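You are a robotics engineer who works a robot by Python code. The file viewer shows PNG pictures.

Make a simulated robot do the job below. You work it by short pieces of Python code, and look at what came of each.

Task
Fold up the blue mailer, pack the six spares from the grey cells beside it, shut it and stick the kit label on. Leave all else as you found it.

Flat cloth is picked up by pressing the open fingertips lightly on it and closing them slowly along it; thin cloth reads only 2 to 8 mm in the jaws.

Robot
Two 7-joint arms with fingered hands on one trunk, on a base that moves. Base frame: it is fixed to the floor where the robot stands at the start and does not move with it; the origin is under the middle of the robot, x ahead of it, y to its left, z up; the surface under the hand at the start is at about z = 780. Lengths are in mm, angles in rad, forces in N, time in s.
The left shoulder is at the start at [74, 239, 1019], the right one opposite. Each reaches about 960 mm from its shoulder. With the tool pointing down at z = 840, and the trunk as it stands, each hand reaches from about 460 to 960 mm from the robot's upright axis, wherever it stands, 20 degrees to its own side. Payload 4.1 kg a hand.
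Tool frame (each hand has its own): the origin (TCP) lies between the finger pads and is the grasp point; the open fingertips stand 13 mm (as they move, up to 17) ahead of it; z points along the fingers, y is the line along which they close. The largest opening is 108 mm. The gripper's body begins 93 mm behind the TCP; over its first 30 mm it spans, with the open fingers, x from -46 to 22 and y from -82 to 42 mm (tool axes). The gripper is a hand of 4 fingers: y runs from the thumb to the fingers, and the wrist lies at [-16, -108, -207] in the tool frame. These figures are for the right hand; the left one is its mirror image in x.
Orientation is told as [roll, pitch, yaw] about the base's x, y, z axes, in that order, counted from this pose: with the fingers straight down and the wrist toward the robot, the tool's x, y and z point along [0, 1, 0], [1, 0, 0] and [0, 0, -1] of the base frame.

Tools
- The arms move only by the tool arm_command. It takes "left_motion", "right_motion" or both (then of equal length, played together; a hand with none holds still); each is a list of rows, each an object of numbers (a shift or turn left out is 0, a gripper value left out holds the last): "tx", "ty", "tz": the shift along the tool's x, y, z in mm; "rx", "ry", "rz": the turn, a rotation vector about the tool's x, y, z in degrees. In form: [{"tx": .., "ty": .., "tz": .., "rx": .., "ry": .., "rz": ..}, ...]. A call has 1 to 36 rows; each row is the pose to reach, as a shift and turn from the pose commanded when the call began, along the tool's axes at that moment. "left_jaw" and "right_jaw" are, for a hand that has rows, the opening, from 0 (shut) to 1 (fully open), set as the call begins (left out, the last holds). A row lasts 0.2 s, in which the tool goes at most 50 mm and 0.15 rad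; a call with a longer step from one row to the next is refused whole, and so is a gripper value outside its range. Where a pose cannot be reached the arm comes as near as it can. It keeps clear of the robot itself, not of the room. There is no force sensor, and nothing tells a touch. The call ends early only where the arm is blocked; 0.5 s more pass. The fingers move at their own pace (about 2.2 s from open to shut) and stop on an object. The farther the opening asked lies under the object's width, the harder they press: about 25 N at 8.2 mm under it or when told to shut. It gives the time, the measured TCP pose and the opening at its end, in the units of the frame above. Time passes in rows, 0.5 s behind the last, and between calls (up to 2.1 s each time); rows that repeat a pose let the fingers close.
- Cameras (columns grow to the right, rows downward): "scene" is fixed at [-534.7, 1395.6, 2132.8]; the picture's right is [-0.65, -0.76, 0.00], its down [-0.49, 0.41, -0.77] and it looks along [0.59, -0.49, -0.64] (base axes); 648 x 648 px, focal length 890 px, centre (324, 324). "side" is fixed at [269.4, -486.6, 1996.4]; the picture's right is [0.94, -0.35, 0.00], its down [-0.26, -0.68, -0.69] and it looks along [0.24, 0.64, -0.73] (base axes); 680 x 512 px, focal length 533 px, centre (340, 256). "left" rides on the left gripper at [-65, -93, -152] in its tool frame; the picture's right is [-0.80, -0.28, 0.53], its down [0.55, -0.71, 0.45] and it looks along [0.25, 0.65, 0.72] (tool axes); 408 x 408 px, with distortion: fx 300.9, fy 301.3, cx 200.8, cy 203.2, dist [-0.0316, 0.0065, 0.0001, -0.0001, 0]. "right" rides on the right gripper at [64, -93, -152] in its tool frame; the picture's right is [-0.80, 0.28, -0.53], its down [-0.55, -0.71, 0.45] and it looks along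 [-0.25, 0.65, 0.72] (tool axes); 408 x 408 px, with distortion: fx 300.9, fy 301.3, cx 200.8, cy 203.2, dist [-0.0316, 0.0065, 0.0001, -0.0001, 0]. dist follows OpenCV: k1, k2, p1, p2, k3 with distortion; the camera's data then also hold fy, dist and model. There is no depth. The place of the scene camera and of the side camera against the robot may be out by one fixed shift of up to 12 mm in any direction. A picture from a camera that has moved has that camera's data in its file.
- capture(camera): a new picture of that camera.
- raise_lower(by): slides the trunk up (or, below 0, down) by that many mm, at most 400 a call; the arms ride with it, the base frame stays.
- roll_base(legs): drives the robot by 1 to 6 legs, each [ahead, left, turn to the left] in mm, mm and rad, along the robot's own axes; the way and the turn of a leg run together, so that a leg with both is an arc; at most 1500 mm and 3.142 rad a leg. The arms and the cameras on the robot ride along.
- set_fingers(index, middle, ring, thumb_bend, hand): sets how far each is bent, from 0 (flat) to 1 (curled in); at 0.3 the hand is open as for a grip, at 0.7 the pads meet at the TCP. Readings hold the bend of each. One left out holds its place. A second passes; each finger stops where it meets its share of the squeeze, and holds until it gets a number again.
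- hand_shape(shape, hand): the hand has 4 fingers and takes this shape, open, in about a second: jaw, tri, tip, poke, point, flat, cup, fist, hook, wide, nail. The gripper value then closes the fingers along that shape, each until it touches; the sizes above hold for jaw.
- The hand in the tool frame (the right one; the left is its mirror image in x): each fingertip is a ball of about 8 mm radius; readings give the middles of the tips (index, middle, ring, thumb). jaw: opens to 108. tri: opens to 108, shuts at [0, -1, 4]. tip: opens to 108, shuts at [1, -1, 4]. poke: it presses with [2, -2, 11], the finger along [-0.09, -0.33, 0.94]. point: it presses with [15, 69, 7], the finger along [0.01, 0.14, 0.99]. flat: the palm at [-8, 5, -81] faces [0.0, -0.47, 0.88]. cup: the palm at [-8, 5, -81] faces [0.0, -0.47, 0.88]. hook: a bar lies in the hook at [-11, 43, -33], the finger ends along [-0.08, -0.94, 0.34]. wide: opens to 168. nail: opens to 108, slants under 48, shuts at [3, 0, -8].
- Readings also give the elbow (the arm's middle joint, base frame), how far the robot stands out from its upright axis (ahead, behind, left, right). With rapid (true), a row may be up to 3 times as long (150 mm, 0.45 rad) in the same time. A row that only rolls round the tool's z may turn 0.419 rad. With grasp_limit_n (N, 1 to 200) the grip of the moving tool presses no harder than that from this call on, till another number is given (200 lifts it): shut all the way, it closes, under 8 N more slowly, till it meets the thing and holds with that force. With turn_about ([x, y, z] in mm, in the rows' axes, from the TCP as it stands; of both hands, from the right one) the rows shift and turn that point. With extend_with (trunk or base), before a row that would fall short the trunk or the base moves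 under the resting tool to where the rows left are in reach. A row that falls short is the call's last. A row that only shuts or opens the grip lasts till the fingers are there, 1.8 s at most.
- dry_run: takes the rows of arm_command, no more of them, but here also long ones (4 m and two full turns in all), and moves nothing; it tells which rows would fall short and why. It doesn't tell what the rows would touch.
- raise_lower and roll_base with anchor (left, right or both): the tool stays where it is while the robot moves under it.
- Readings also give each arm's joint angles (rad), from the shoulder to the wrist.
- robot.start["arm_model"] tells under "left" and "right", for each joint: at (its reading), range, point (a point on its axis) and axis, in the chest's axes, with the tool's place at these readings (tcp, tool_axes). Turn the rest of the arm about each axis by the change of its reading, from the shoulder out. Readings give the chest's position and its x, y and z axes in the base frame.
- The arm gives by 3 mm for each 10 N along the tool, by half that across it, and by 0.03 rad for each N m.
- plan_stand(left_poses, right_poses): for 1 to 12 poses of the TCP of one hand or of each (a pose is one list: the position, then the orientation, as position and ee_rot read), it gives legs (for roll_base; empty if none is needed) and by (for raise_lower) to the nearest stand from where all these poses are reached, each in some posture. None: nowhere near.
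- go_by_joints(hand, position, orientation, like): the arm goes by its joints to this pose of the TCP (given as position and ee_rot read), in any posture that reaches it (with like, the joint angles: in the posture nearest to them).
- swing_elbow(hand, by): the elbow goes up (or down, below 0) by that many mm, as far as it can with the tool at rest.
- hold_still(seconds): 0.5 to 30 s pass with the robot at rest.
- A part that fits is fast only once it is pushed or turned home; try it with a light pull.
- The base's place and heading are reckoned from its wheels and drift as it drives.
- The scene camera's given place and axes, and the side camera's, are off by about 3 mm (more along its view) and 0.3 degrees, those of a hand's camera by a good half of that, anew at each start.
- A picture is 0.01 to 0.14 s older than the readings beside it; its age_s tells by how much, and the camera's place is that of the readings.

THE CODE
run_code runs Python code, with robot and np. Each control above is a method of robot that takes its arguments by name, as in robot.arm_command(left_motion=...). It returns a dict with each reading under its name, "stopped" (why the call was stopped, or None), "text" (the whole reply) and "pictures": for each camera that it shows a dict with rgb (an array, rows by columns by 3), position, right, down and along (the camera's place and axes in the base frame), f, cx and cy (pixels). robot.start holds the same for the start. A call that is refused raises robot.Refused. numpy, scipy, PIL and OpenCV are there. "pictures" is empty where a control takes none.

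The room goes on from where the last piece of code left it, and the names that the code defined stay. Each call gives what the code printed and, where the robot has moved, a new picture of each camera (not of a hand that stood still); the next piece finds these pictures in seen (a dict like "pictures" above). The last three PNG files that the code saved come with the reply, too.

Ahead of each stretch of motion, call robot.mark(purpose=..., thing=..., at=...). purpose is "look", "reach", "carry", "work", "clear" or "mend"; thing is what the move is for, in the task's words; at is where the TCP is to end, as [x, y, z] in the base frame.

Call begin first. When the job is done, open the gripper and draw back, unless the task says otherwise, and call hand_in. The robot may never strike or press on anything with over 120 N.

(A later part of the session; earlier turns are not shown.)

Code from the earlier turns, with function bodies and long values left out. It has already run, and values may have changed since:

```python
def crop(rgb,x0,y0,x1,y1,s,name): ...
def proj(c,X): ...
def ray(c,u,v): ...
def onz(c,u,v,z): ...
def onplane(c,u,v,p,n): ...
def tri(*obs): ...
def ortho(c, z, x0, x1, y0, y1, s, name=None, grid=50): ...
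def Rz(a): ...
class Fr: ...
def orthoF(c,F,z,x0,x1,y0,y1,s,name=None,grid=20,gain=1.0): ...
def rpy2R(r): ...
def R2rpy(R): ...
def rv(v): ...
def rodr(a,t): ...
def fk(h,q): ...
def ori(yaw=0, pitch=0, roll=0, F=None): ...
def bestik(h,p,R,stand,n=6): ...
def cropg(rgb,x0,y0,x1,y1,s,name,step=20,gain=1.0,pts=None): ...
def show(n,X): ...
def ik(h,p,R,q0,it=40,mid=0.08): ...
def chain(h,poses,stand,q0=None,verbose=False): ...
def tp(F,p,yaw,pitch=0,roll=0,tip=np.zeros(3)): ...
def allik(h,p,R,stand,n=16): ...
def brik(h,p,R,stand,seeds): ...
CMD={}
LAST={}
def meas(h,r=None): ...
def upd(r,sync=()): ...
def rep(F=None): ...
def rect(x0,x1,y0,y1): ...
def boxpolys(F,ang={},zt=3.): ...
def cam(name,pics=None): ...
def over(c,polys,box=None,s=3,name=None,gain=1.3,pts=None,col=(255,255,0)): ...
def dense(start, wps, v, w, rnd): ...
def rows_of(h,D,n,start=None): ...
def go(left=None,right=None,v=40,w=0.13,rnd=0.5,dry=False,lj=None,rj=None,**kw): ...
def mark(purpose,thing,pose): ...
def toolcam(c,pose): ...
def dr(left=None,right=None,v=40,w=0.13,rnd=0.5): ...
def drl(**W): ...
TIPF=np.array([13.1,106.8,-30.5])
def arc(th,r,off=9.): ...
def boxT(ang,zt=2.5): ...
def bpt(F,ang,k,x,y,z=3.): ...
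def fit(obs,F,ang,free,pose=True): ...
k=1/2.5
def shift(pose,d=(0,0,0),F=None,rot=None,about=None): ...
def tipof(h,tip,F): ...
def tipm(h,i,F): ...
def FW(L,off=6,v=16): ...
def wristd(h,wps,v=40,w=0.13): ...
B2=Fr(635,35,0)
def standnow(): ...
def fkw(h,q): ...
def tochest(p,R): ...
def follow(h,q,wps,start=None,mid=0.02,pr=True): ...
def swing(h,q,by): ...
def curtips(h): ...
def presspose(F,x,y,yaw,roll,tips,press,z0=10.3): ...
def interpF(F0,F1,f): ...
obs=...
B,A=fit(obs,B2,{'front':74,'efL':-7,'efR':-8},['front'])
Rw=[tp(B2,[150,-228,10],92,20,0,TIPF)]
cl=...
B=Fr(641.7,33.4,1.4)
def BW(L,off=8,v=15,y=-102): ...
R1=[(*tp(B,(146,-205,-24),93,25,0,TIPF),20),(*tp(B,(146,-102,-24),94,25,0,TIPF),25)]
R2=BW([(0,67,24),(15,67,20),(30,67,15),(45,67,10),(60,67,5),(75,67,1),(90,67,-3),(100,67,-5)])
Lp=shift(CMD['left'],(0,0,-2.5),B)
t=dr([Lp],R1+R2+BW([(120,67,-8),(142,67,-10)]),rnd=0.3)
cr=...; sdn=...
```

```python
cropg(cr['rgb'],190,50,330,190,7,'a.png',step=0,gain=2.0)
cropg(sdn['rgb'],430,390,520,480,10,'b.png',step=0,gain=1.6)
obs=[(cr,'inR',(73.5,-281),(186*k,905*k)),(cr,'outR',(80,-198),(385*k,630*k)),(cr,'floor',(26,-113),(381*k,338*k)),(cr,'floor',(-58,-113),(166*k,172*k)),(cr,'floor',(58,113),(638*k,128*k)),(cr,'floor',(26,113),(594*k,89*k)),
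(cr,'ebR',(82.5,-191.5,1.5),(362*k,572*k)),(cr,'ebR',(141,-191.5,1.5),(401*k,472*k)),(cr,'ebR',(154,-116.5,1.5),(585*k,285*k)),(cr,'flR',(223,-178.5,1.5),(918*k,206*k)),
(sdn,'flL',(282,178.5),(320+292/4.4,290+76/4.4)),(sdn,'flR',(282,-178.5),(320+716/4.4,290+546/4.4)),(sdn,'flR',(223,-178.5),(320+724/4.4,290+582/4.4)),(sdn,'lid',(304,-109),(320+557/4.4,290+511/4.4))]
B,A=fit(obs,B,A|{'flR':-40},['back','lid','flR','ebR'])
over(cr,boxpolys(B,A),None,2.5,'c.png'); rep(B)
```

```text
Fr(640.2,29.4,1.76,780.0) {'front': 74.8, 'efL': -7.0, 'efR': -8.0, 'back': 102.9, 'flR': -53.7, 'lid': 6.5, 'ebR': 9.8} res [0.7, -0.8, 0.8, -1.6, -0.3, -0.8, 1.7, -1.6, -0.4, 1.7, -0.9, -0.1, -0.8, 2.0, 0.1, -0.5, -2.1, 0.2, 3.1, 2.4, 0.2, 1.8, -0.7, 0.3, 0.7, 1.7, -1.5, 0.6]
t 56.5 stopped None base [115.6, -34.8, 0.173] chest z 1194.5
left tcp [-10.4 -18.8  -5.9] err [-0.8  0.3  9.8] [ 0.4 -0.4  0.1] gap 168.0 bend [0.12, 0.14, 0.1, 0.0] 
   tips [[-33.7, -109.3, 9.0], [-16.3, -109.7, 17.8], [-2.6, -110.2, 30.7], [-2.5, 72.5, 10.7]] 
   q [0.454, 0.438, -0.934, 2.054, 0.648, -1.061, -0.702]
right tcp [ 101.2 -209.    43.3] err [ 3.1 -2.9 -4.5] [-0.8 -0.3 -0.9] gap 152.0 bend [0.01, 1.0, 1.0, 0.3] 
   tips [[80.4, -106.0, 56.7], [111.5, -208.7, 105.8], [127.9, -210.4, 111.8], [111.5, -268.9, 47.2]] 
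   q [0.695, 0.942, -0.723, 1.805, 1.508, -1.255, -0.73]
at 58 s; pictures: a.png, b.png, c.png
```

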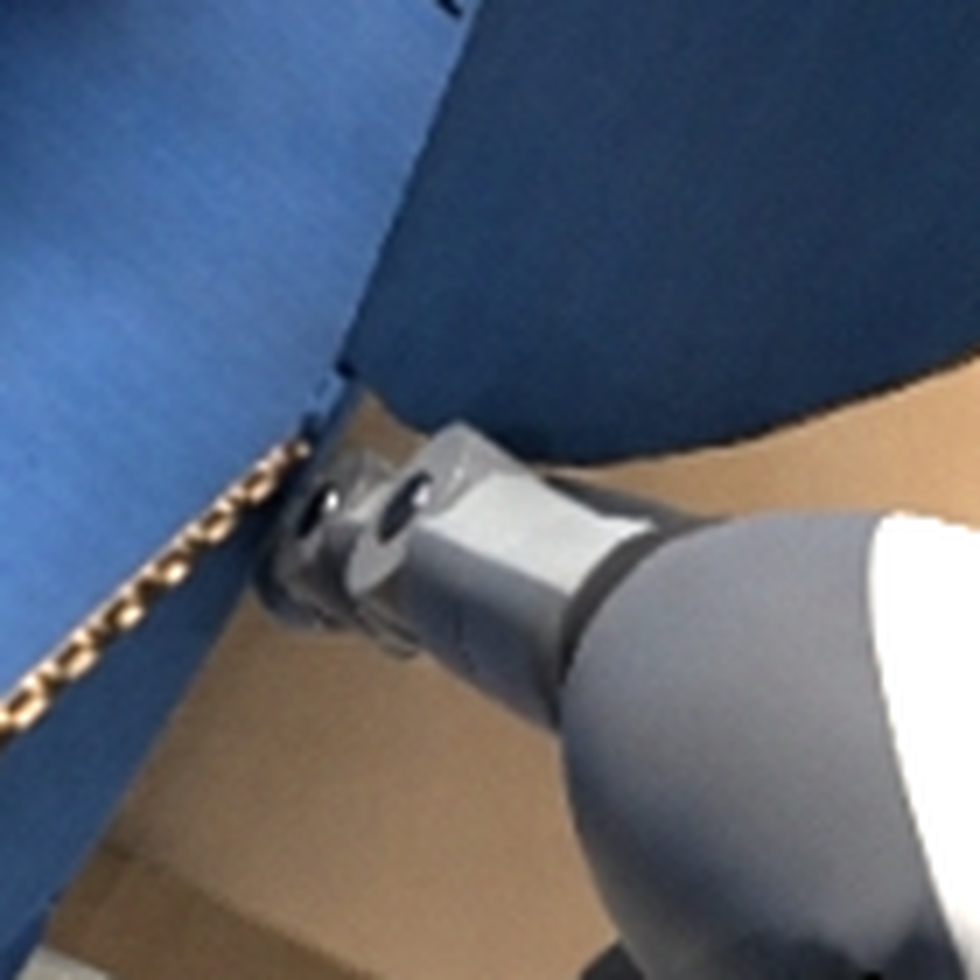

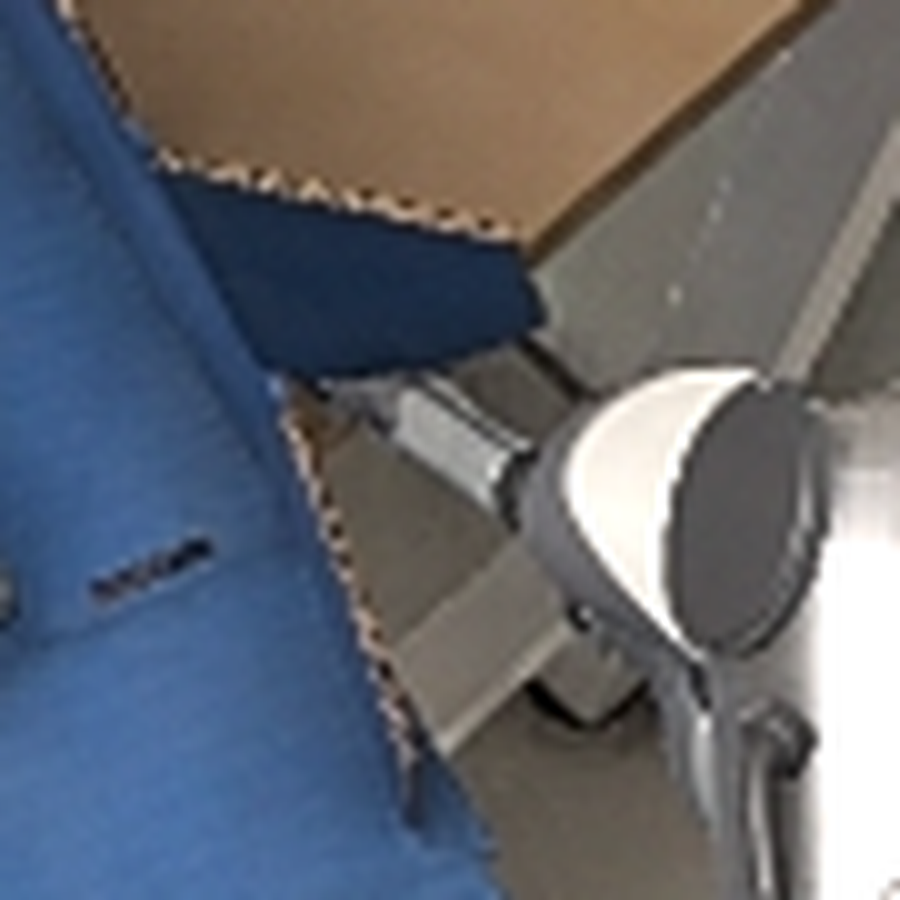

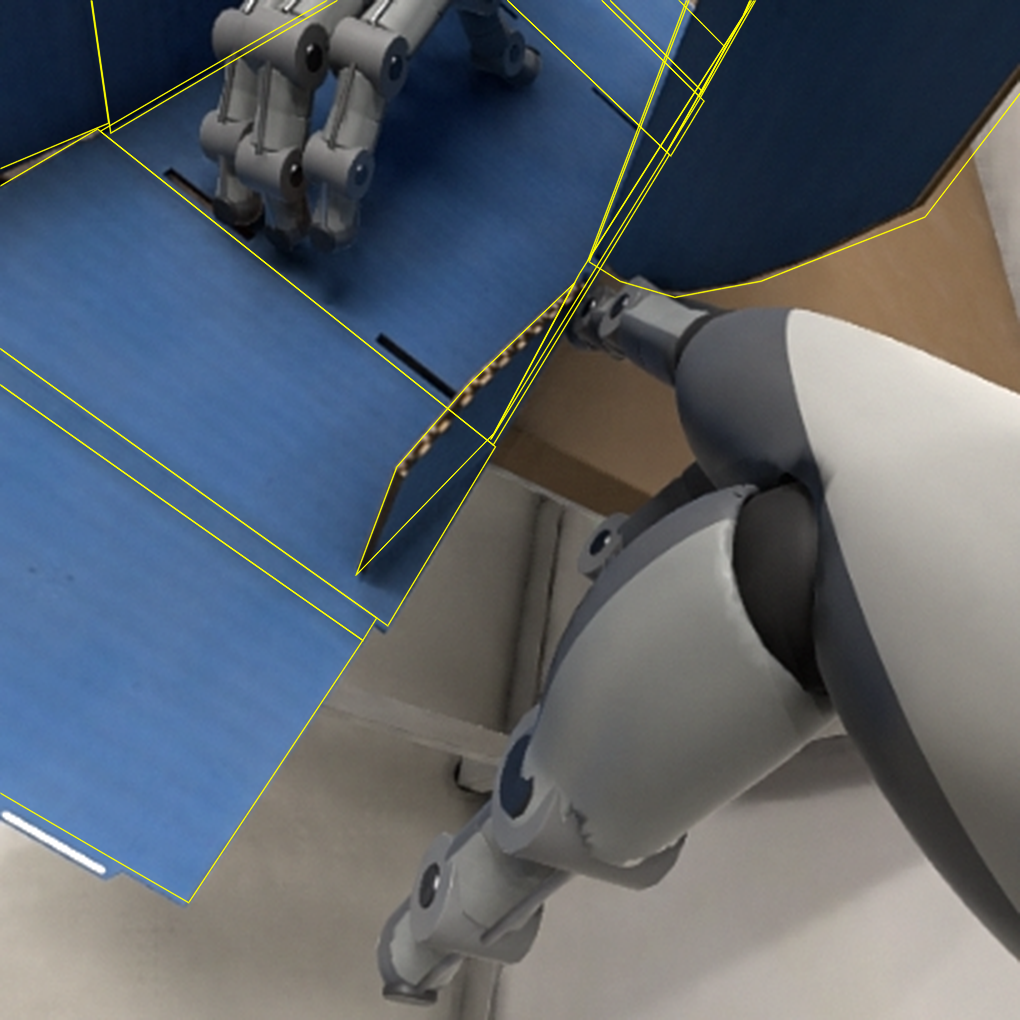

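```python
R2=BW([(102,50,1),(112,50,-1),(125,53,-4),(140,57,-8)],off=6,v=12,y=-100)
t=dr(None,R2,rnd=0.3); print(t)
if 'every row' in t:
    mark('work','back wall of the blue mailer',R2[-1]); go(None,R2,rnd=0.3); rep(B)
    print('lag',(tipm('right',0,B)-tipof('right',TIPF,B)).round(1))
    A.update(back=138,flR=-25,lid=-10)
    cr=robot.capture(camera='right')['pictures']['right']; sdn=cam('side',robot.capture(camera='side')['pictures'])
    over(cr,boxpolys(B,A),None,2.5,'b.png'); over(sdn,boxpolys(B,A),(300,290,550,512),4.4,'a.png')
```

```text
n=7 every row is in reach
t 59.9 stopped None base [115.6, -34.8, 0.173] chest z 1193.8
left tcp [-10.5 -19.1  -7.7] err [-0.9 -0.   8. ] [ 0.4 -0.4 -0.3] gap 167.8 bend [0.11, 0.14, 0.1, 0.0] 
   tips [[-35.3, -109.0, 7.5], [-17.0, -109.9, 16.0], [-3.3, -110.5, 28.9], [-2.0, 72.1, 8.9]] 
   q [0.457, 0.438, -0.935, 2.049, 0.656, -1.056, -0.709]
right tcp [  64.3 -207.2   31.2] err [2.5 1.3 3.8] [ 1.3  0.4 -1.9] gap 154.7 bend [0.0, 1.0, 1.0, 0.3] 
   tips [[49.8, -99.2, 47.1], [75.1, -206.0, 93.6], [91.5, -207.8, 99.5], [73.9, -267.1, 35.9]] 
   q [0.639, 0.977, -0.75, 1.918, 1.459, -1.216, -0.646]
lag [10.6  0.8  4.3]
at 60 s; pictures: scene, right, side, b.png, a.png
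```

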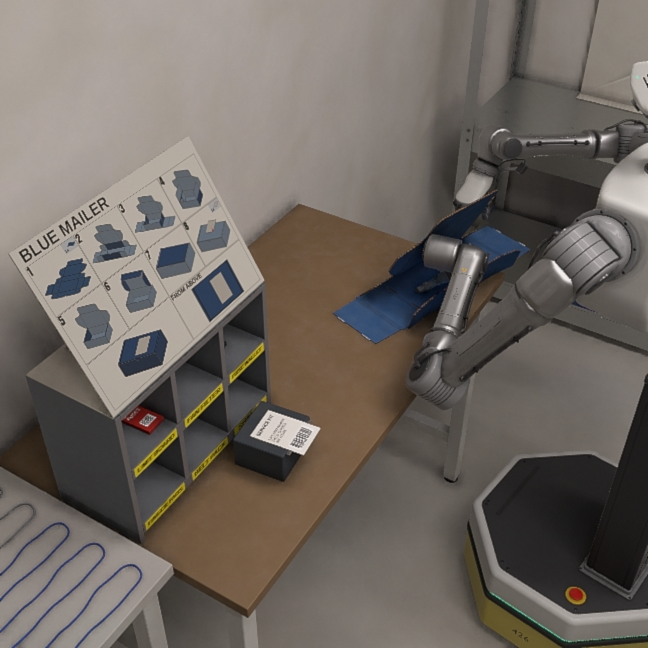

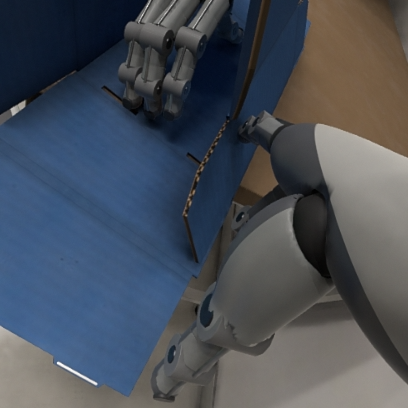

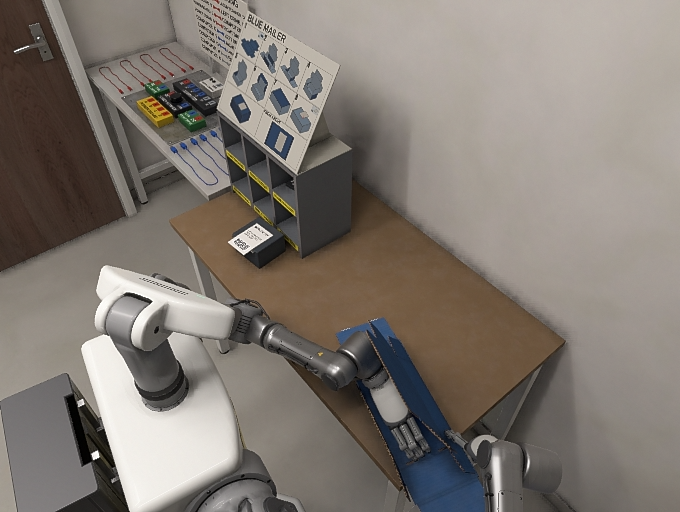

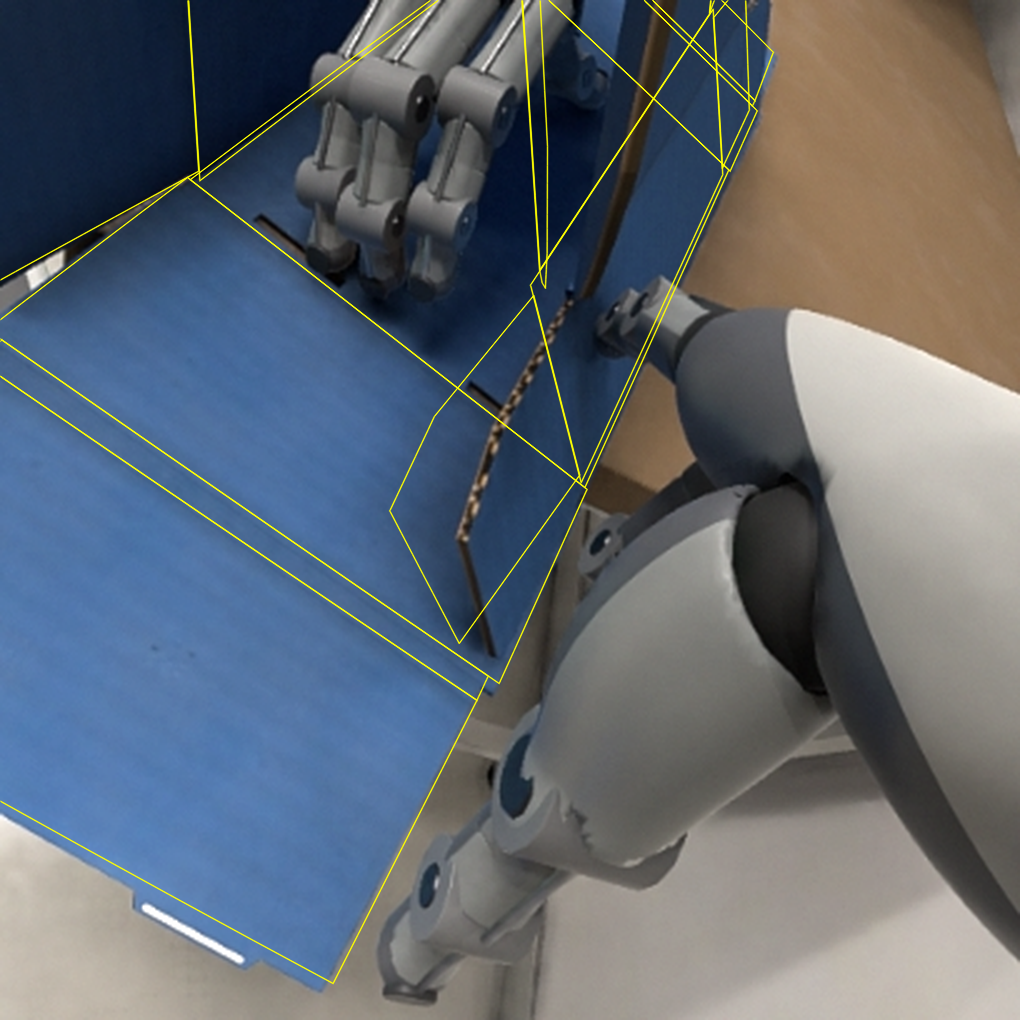

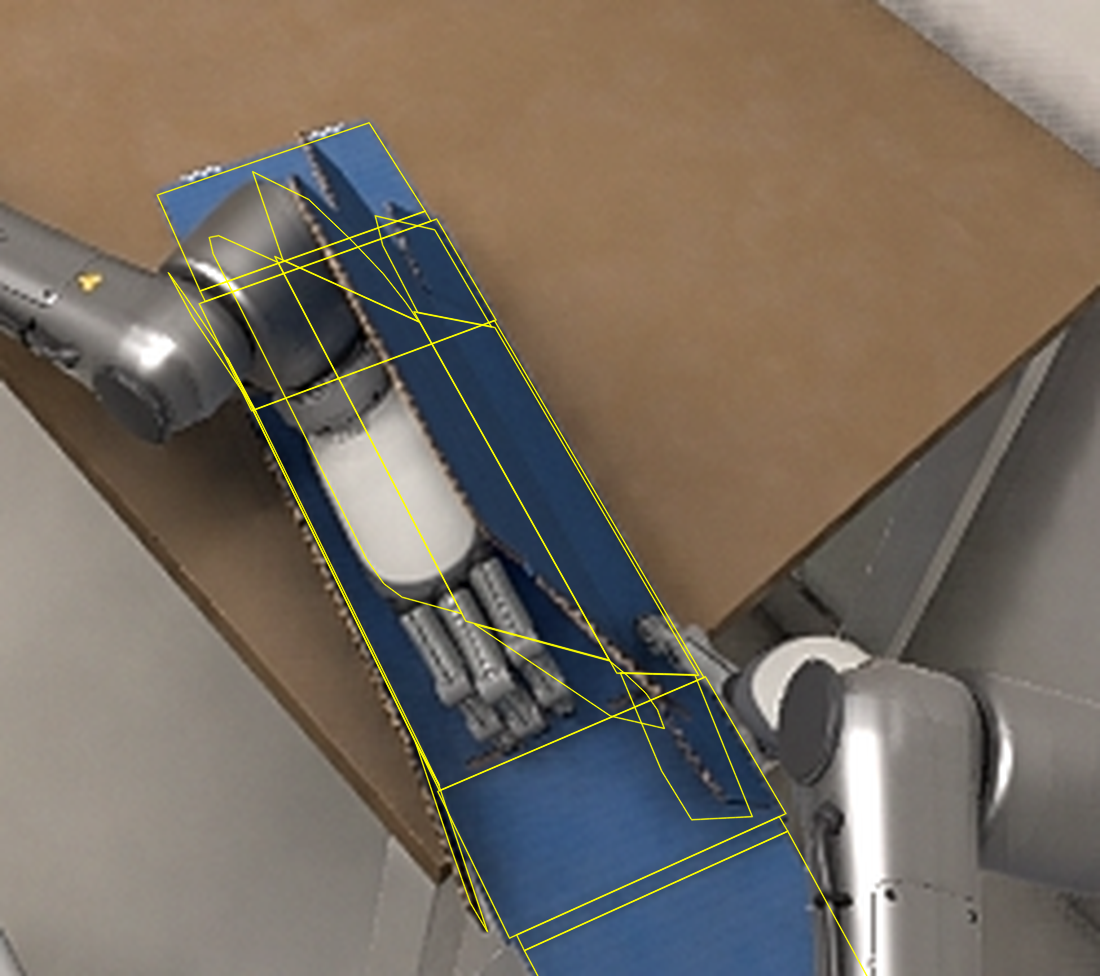

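```python
S4=lambda u,v,x0=300,y0=290,s=4.4:(x0+u/s,y0+v/s)
obs=[(cr,'inR',(73.5,-281),(322*k,988*k)),(cr,'outR',(80,-198),(492*k,693*k)),(cr,'floor',(26,-113),(472*k,385*k)),(cr,'floor',(-58,-113),(257*k,218*k)),
(cr,'ebR',(82.5,-191.5,1.5),(493*k,657*k)),(cr,'ebR',(141,-191.5,1.5),(463*k,540*k)),(cr,'ebR',(154,-116.5,1.5),(570*k,298*k)),
(sdn,'flL',(282,178.5),S4(303,140)),(sdn,'flR',(282,-178.5),S4(655,690)),(sdn,'tuck',(380,100),S4(294,177)),(sdn,'tuck',(380,-100),S4(484,535)),(sdn,'inL',(73.5,281),S4(370,123))]
B,A=fit(obs,B,A,['back','lid','flR','ebR'])
R2=BW([(140,62,-9),(153,63,-12)],off=6,v=8,y=-100)
mark('work','back wall of the blue mailer',R2[-1]); go(None,R2,rnd=0.3); rep(B)
print('lag',(tipm('right',0,B)-tipof('right',TIPF,B)).round(1))
A.update(back=142)
cr=robot.capture(camera='right')['pictures']['right']; sdn=cam('side',robot.capture(camera='side')['pictures'])
over(cr,boxpolys(B,A),None,2.5,'b.png'); over(sdn,boxpolys(B,A),(300,290,550,512),4.4,'a.png');
```

```text
Fr(640.3,27.3,1.57,780.0) {'front': 74.8, 'efL': -7.0, 'efR': -8.0, 'back': 129.7, 'flR': -17.5, 'lid': -12.6, 'ebR': 0.4} res [0.6, 1.4, 0.7, -1.3, -1.5, -0.5, -0.4, -0.5, 0.4, 1.8, -0.4, -1.8, 0.1, 1.2, -0.3, -1.6, 2.7, 1.8, -0.5, -0.2, -1.9, -4.8, 0.7, 0.6]
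t 61.2 stopped None base [115.6, -34.8, 0.173] chest z 1193.9
left tcp [-10.9 -17.5  -7.7] err [-1.3 -0.5  8. ] [ 0.4 -0.4 -0.5] gap 167.8 bend [0.11, 0.14, 0.1, 0.0] 
   tips [[-35.6, -107.4, 7.5], [-17.4, -108.4, 16.0], [-3.7, -108.9, 28.9], [-2.6, 73.7, 8.9]] 
   q [0.457, 0.44, -0.937, 2.049, 0.66, -1.054, -0.712]
right tcp [  52.2 -208.7   31.6] err [3.9 0.6 3.8] [ 2.1 -0.1 -2.2] gap 155.5 bend [0.0, 1.0, 1.0, 0.3] 
   tips [[45.0, -99.3, 42.6], [62.4, -204.1, 94.0], [78.7, -205.7, 100.1], [61.5, -268.3, 39.8]] 
   q [0.637, 0.993, -0.775, 1.981, 1.396, -1.237, -0.572]
lag [19.4  0.7  7.1]
at 61 s; pictures: scene, right, side, b.png, a.png
```

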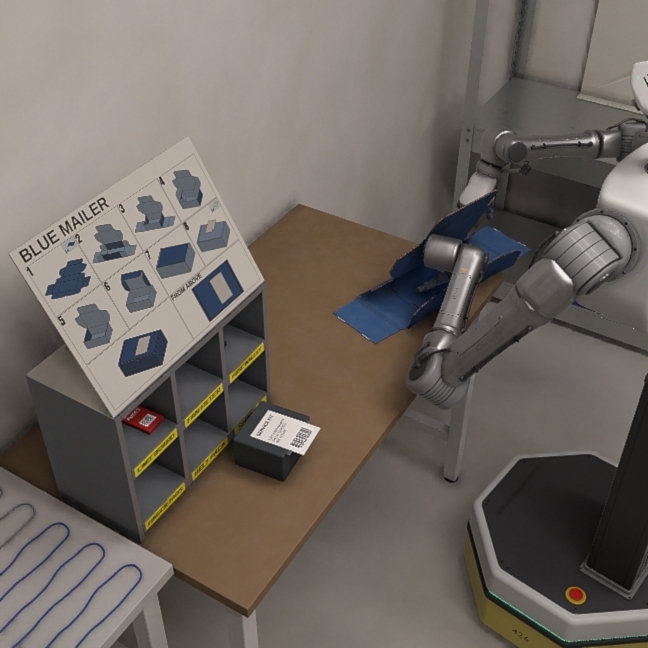

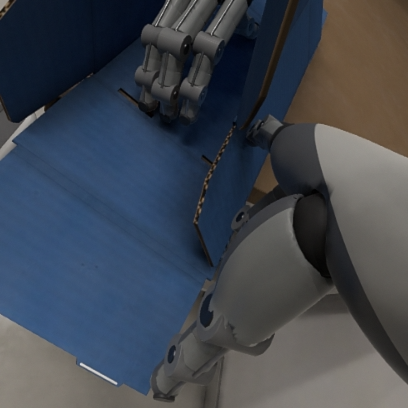

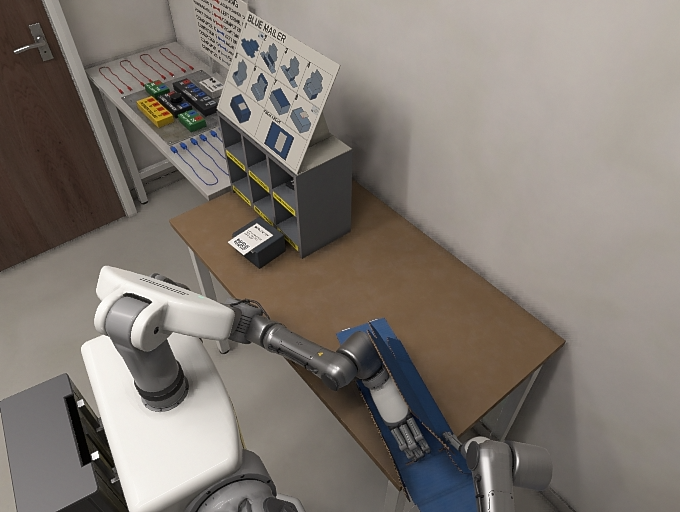

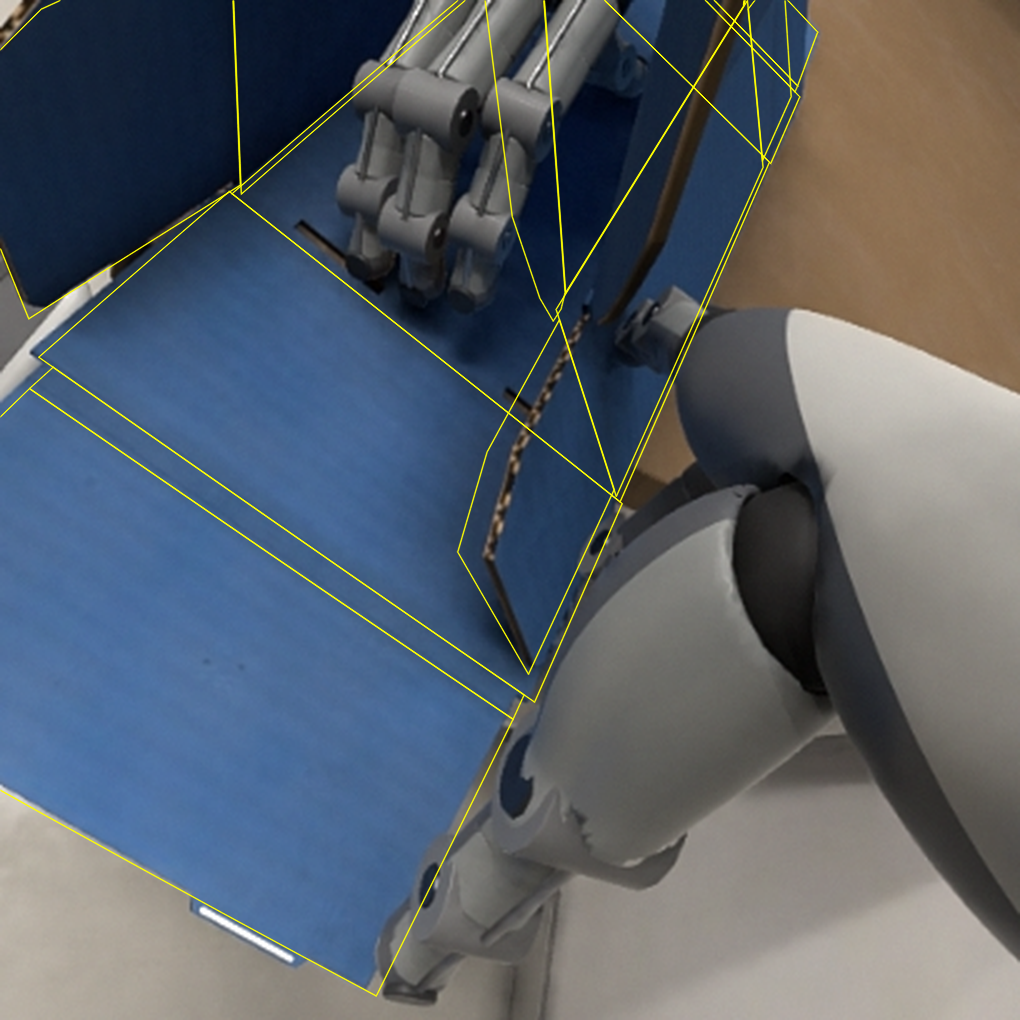

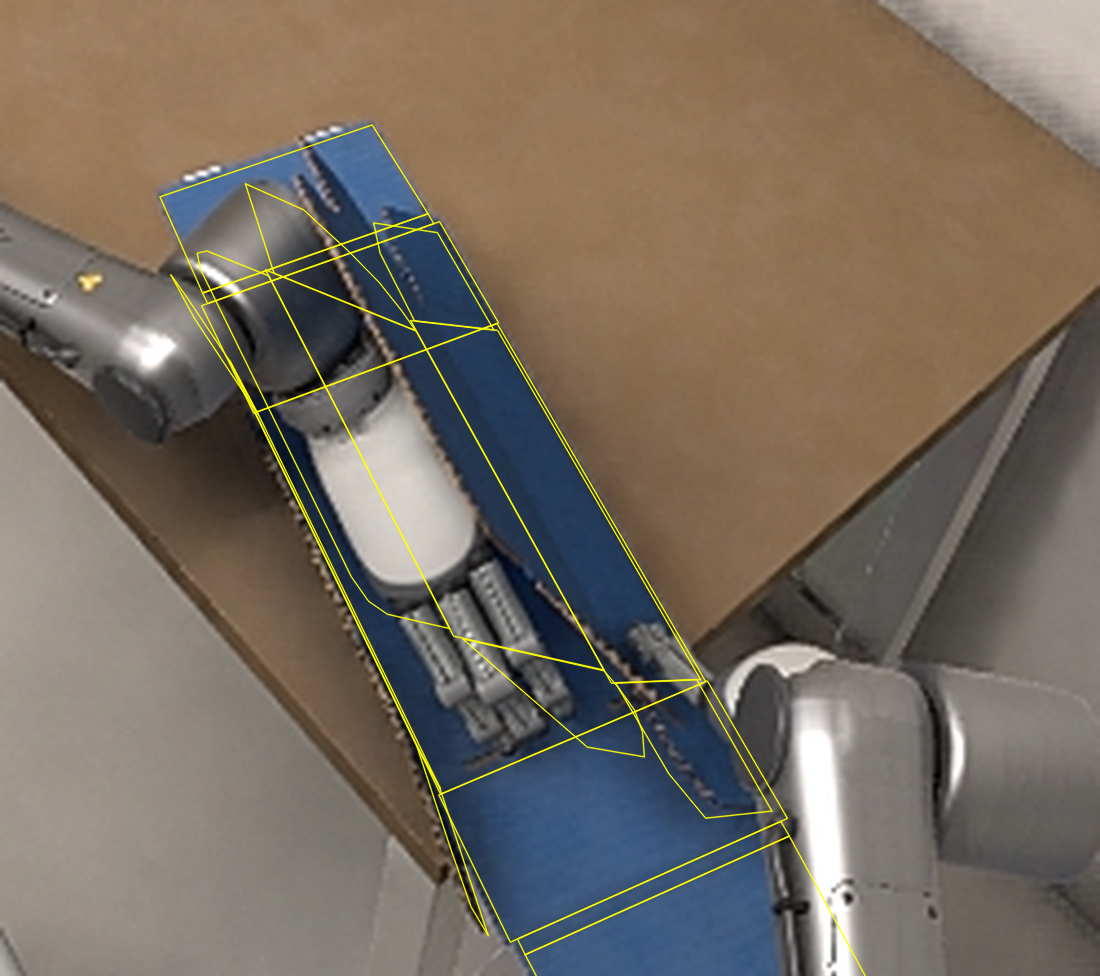

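```python
R2=BW([(135,56,-7),(115,50,-2),(95,48,0)],off=9,v=18,y=-102)+BW([(75,46,2)],off=11,v=18,y=-125)+BW([(48,50,4)],off=14,v=18,y=-172)
t=dr(None,R2,rnd=0.3); print(t)
if 'every row' in t:
    mark('reach','right back ear of the blue mailer',R2[-1]); go(None,R2,rnd=0.3); rep(B)
    print('lag',(tipm('right',0,B)-tipof('right',TIPF,B)).round(1),LAST['r']['right_fingertips'])
    A.update(back=63,lid=-8,flR=-20,ebR=0)
    cr=robot.capture(camera='right')['pictures']['right']; sdn=cam('side',robot.capture(camera='side')['pictures'])
    over(cr,boxpolys(B,A),None,2.5,'b.png'); over(sdn,boxpolys(B,A),(300,262,550,512),4.4,'a.png');
```

```text
n=10 every row is in reach
t 63.7 stopped None base [115.6, -34.8, 0.173] chest z 1193.7
left tcp [-11.9 -18.   -8.3] err [-2.4 -1.1  7.4] [ 0.5 -0.4 -0.2] gap 167.8 bend [0.12, 0.14, 0.1, 0.0] 
   tips [[-36.3, -108.1, 6.8], [-18.0, -109.0, 15.2], [-4.3, -109.5, 28.1], [-4.0, 73.2, 8.5]] 
   q [0.459, 0.436, -0.937, 2.047, 0.654, -1.058, -0.709]
right tcp [ 144.7 -274.7   -8. ] err [-0.3  0.1  0.6] [0.2 0.1 0. ] gap 153.7 bend [0.0, 1.0, 1.0, 0.3] 
   tips [[123.3, -174.4, 26.4], [156.3, -285.0, 53.4], [172.8, -287.3, 58.8], [156.2, -334.1, -14.7]] 
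   q [0.658, 0.902, -0.627, 1.407, 1.751, -1.269, -1.204]
lag [ 0.5 -2.4 -2.9] [[12.5, 104.1, -26.9], [-10.6, -6.7, -62.1], [-26.8, -10.1, -67.7], [-6.3, -60.5, 2.3]]
at 64 s; pictures: scene, right, side, b.png, a.png
```

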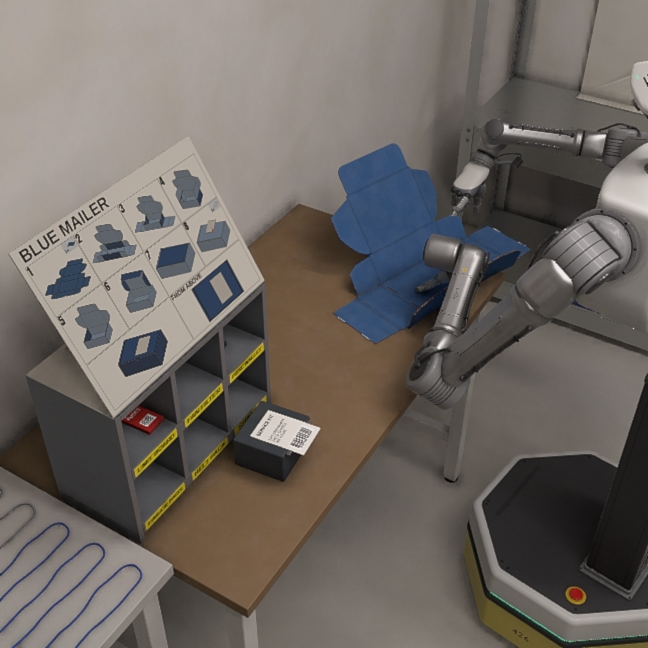

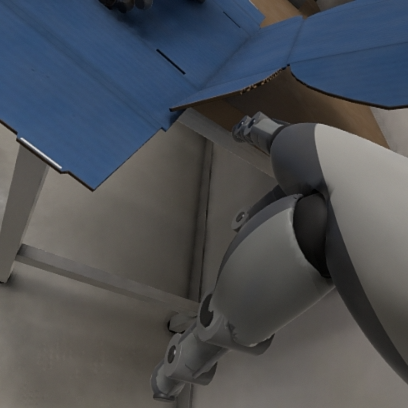

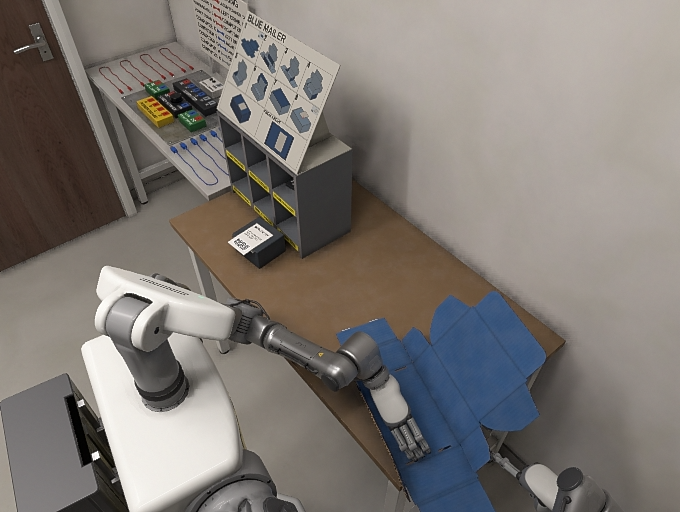

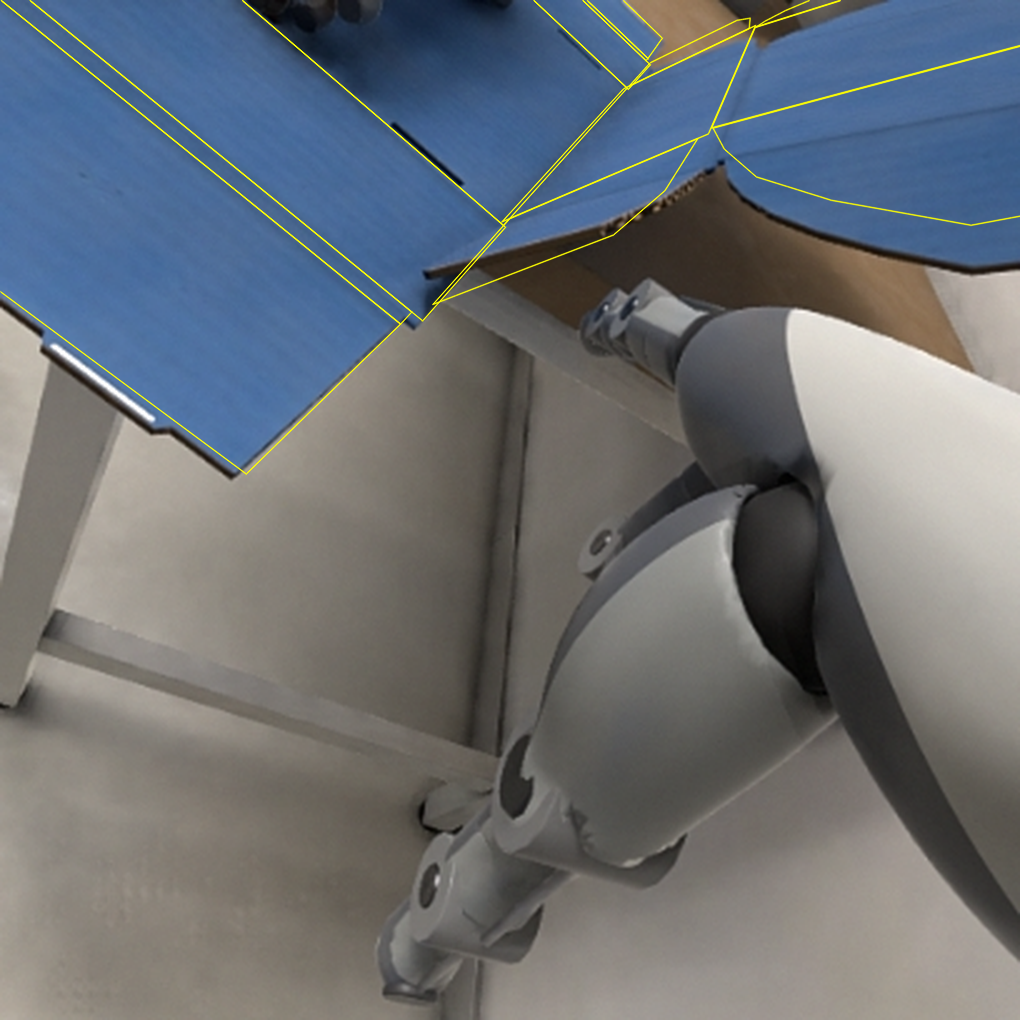

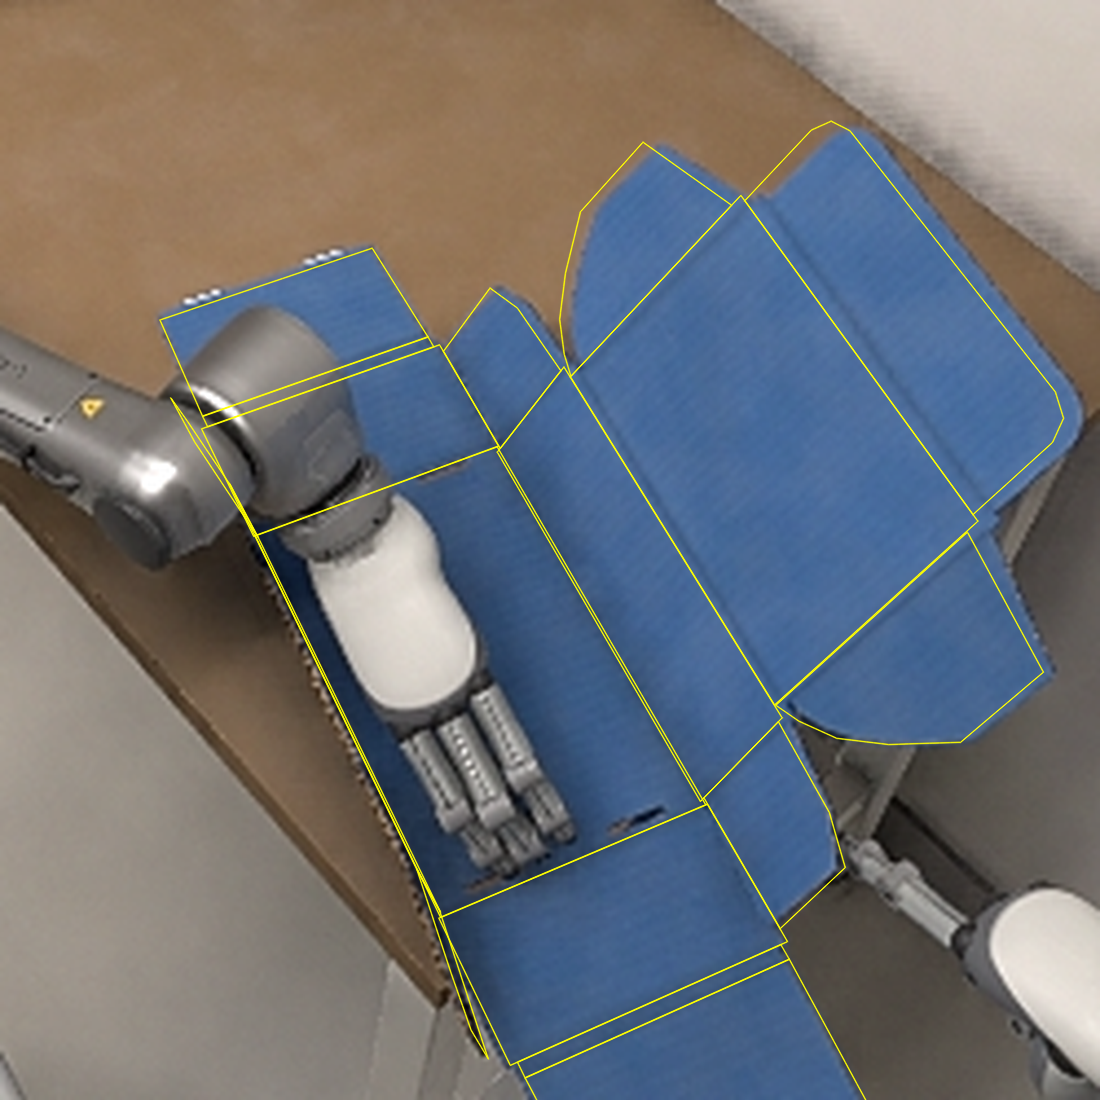

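```python
S5=lambda u,v:(300+u/4.4,262+v/4.4)
obs=[(cr,'inR',(73.5,-281),(233*k,472*k)),(cr,'outR',(80,-198),(413*k,326*k)),(cr,'floor',(26,-113),(394*k,125*k)),(cr,'floor',(58,-113),(462*k,183*k)),
(cr,'ebR',(82.5,-191.5,1.5),(426*k,275*k)),(cr,'back',(157,-116.5,1.5),(720*k,166*k)),(cr,'flR',(223,-178.5,1.5),(975*k,270*k)),
(sdn,'flL',(282,178.5),S5(660,144)),(sdn,'flR',(282,-178.5),S5(1055,673)),(sdn,'lid',(312,109),S5(762,198)),(sdn,'lid',(312,-109),S5(997,521)),(sdn,'tuck',(380,100),S5(838,131)),(sdn,'inL',(73.5,281),S5(370,247)),(sdn,'inL',(-73.5,281),S5(159,320)),(sdn,'ebL',(141,191.5),S5(497,285))]
B,A=fit(obs,B,A,['back','lid','flR','ebR','flL','ebL','tuck'])
# calibrate the scene camera's shift on this model
scn=cam('scene',robot.capture(camera='scene')['pictures'])
over(scn,boxpolys(B,A),(320,130,540,350),5,'a.png'); over(cr,boxpolys(B,A),None,2.5,'b.png');
```

```text
Fr(640.5,26.5,1.42,780.0) {'front': 74.8, 'efL': -7.0, 'efR': -8.0, 'back': 56.2, 'flR': -18.0, 'lid': -3.4, 'ebR': 8.1, 'flL': 0.9, 'ebL': 2.3, 'tuck': 10.9} res [2.3, 0.8, 2.4, -1.7, 0.2, -1.3, 0.6, -0.6, -1.9, 0.4, -2.0, 0.8, -1.7, -0.2, -0.1, 0.4, 0.9, 0.8, -0.7, 0.2, -0.1, 0.6, 0.0, -2.4, 1.4, 0.5, 0.8, -0.1, -0.0, 1.3]
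at 64 s; pictures: a.png, b.png
```

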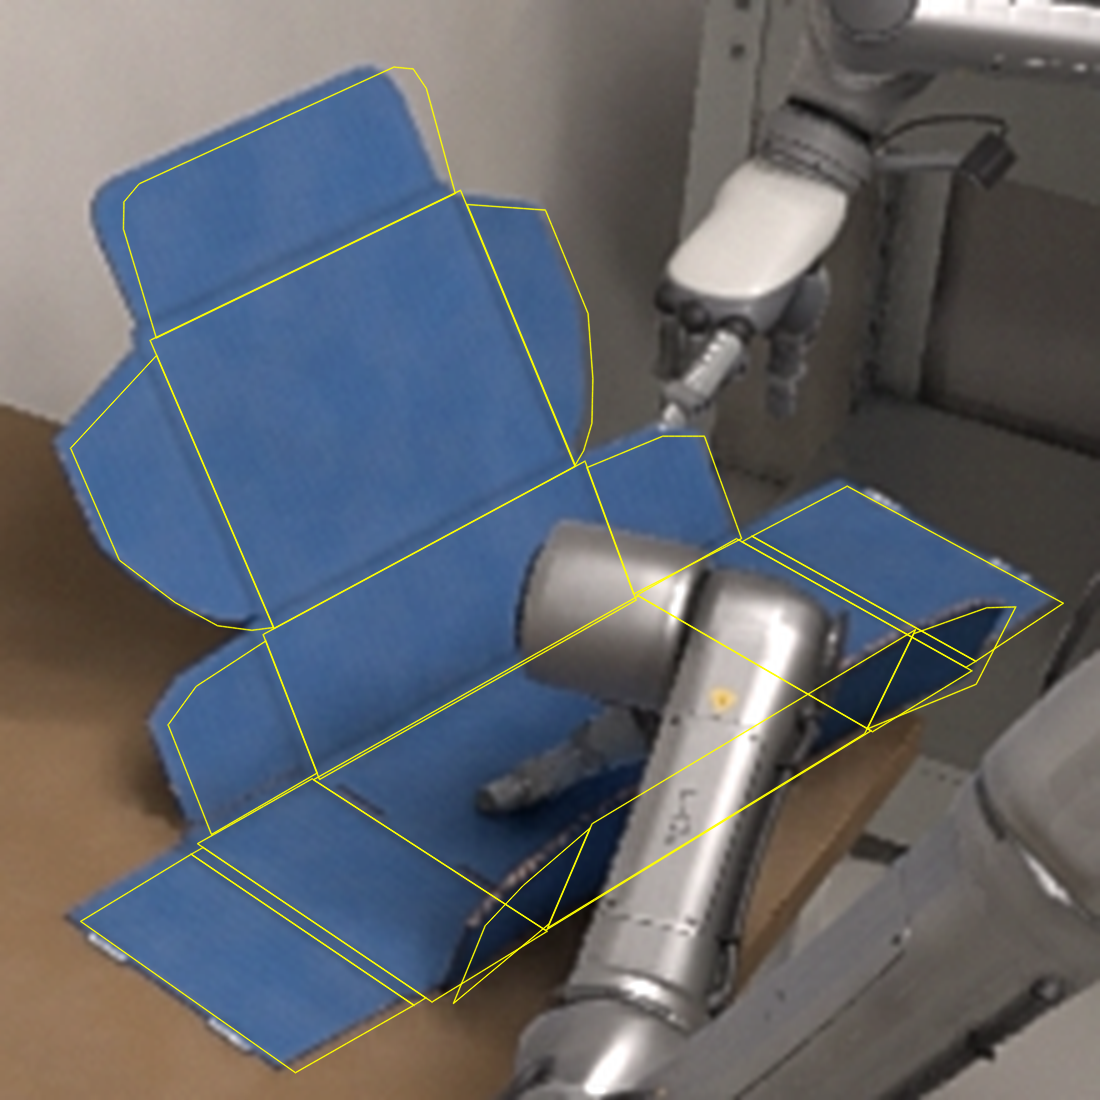

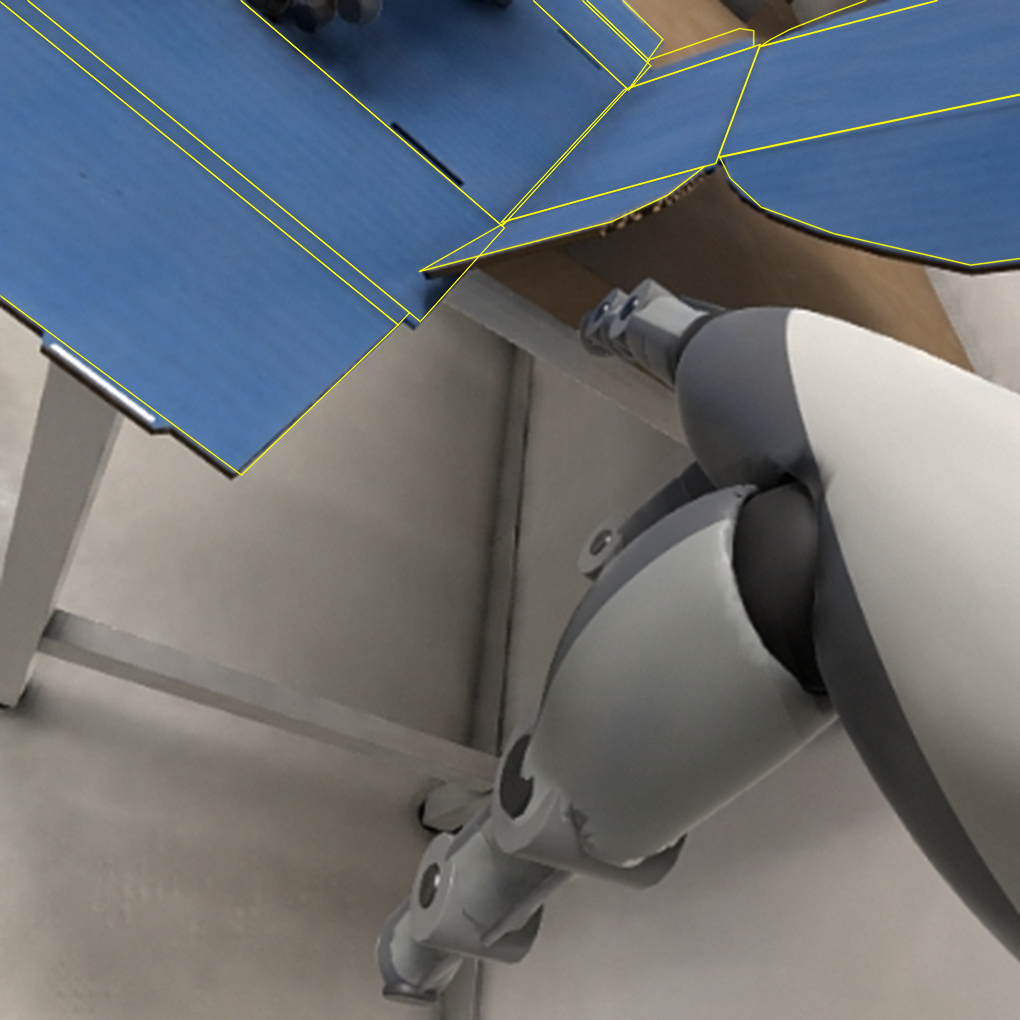

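```python
A['tuck']=0;A['flL']=0
TIPF=np.array([12.8,105.3,-28.5])
def earpt(wall,side,th,psi,u=32,r=58,off=8.5):
    # wall +1 back, -1 front; side +1 left, -1 right; box frame
    t=np.radians(th);s=np.radians(psi)
    eu=np.array([wall*np.cos(t),0,np.sin(t)]);ew=np.array([-wall*np.sin(t),0,np.cos(t)]);eo=np.array([0,side,0.])
    return np.array([wall*79,side*116.5,1.3])+u*eu+r*(np.cos(s)*eo+np.sin(s)*ew)+off*(np.sin(s)*eo-np.cos(s)*ew)
R2=[(*tp(B,earpt(1,-1,th,psi,u),yw,pt,0,TIPF),16) for th,psi,u,yw,pt in [(56,5,34,95,2),(59,30,32,94,-2),(60,55,30,92,-4),(59,80,28,88,-4),(57,100,27,84,-4),(55,120,26,80,-4),(53,140,26,76,-4)]]
t=dr(None,R2,rnd=0.3); print(t)
if 'every row' in t:
    mark('work','right back ear of the blue mailer',R2[-1]); go(None,R2,rnd=0.3); rep(B)
    print('lag',(tipm('right',0,B)-tipof('right',TIPF,B)).round(1),LAST['r']['right_fingertips'])
    A.update(back=54,ebR=138)
    cr=robot.capture(camera='right')['pictures']['right']; sdn=cam('side',robot.capture(camera='side')['pictures'])
    over(cr,boxpolys(B,A),None,2.5,'b.png'); over(sdn,boxpolys(B,A),(300,262,550,512),4.4,'a.png');
```

```text
n=13 every row is in reach
t 66.8 stopped None base [115.5, -34.8, 0.173] chest z 1193.9
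left tcp [-12.2 -17.5  -8. ] err [-2.5 -1.3  7.7] [ 0.3 -0.5 -0.3] gap 167.8 bend [0.12, 0.14, 0.1, 0.0] 
   tips [[-35.5, -106.7, 9.0], [-18.2, -108.4, 15.8], [-4.4, -108.8, 28.7], [-4.4, 73.8, 8.5]] 
   q [0.459, 0.438, -0.937, 2.047, 0.66, -1.054, -0.712]
right tcp [  46.7 -185.    26.1] err [ 0.5 -0.5 -1.2] [ 0.2  0.2 -0.1] gap 155.7 bend [0.0, 1.0, 1.0, 0.3] 
   tips [[61.7, -77.6, 47.4], [56.7, -190.1, 88.5], [71.7, -197.0, 94.2], [38.1, -245.2, 27.8]] 
   q [0.527, 0.977, -0.733, 2.058, 1.215, -1.098, -0.246]
lag [ 2. -0. -1.] [[11.7, 106.2, -28.4], [-10.6, -6.7, -62.1], [-26.8, -10.1, -67.7], [-6.3, -60.5, 2.3]]
at 68 s; pictures: scene, right, side, b.png, a.png
```

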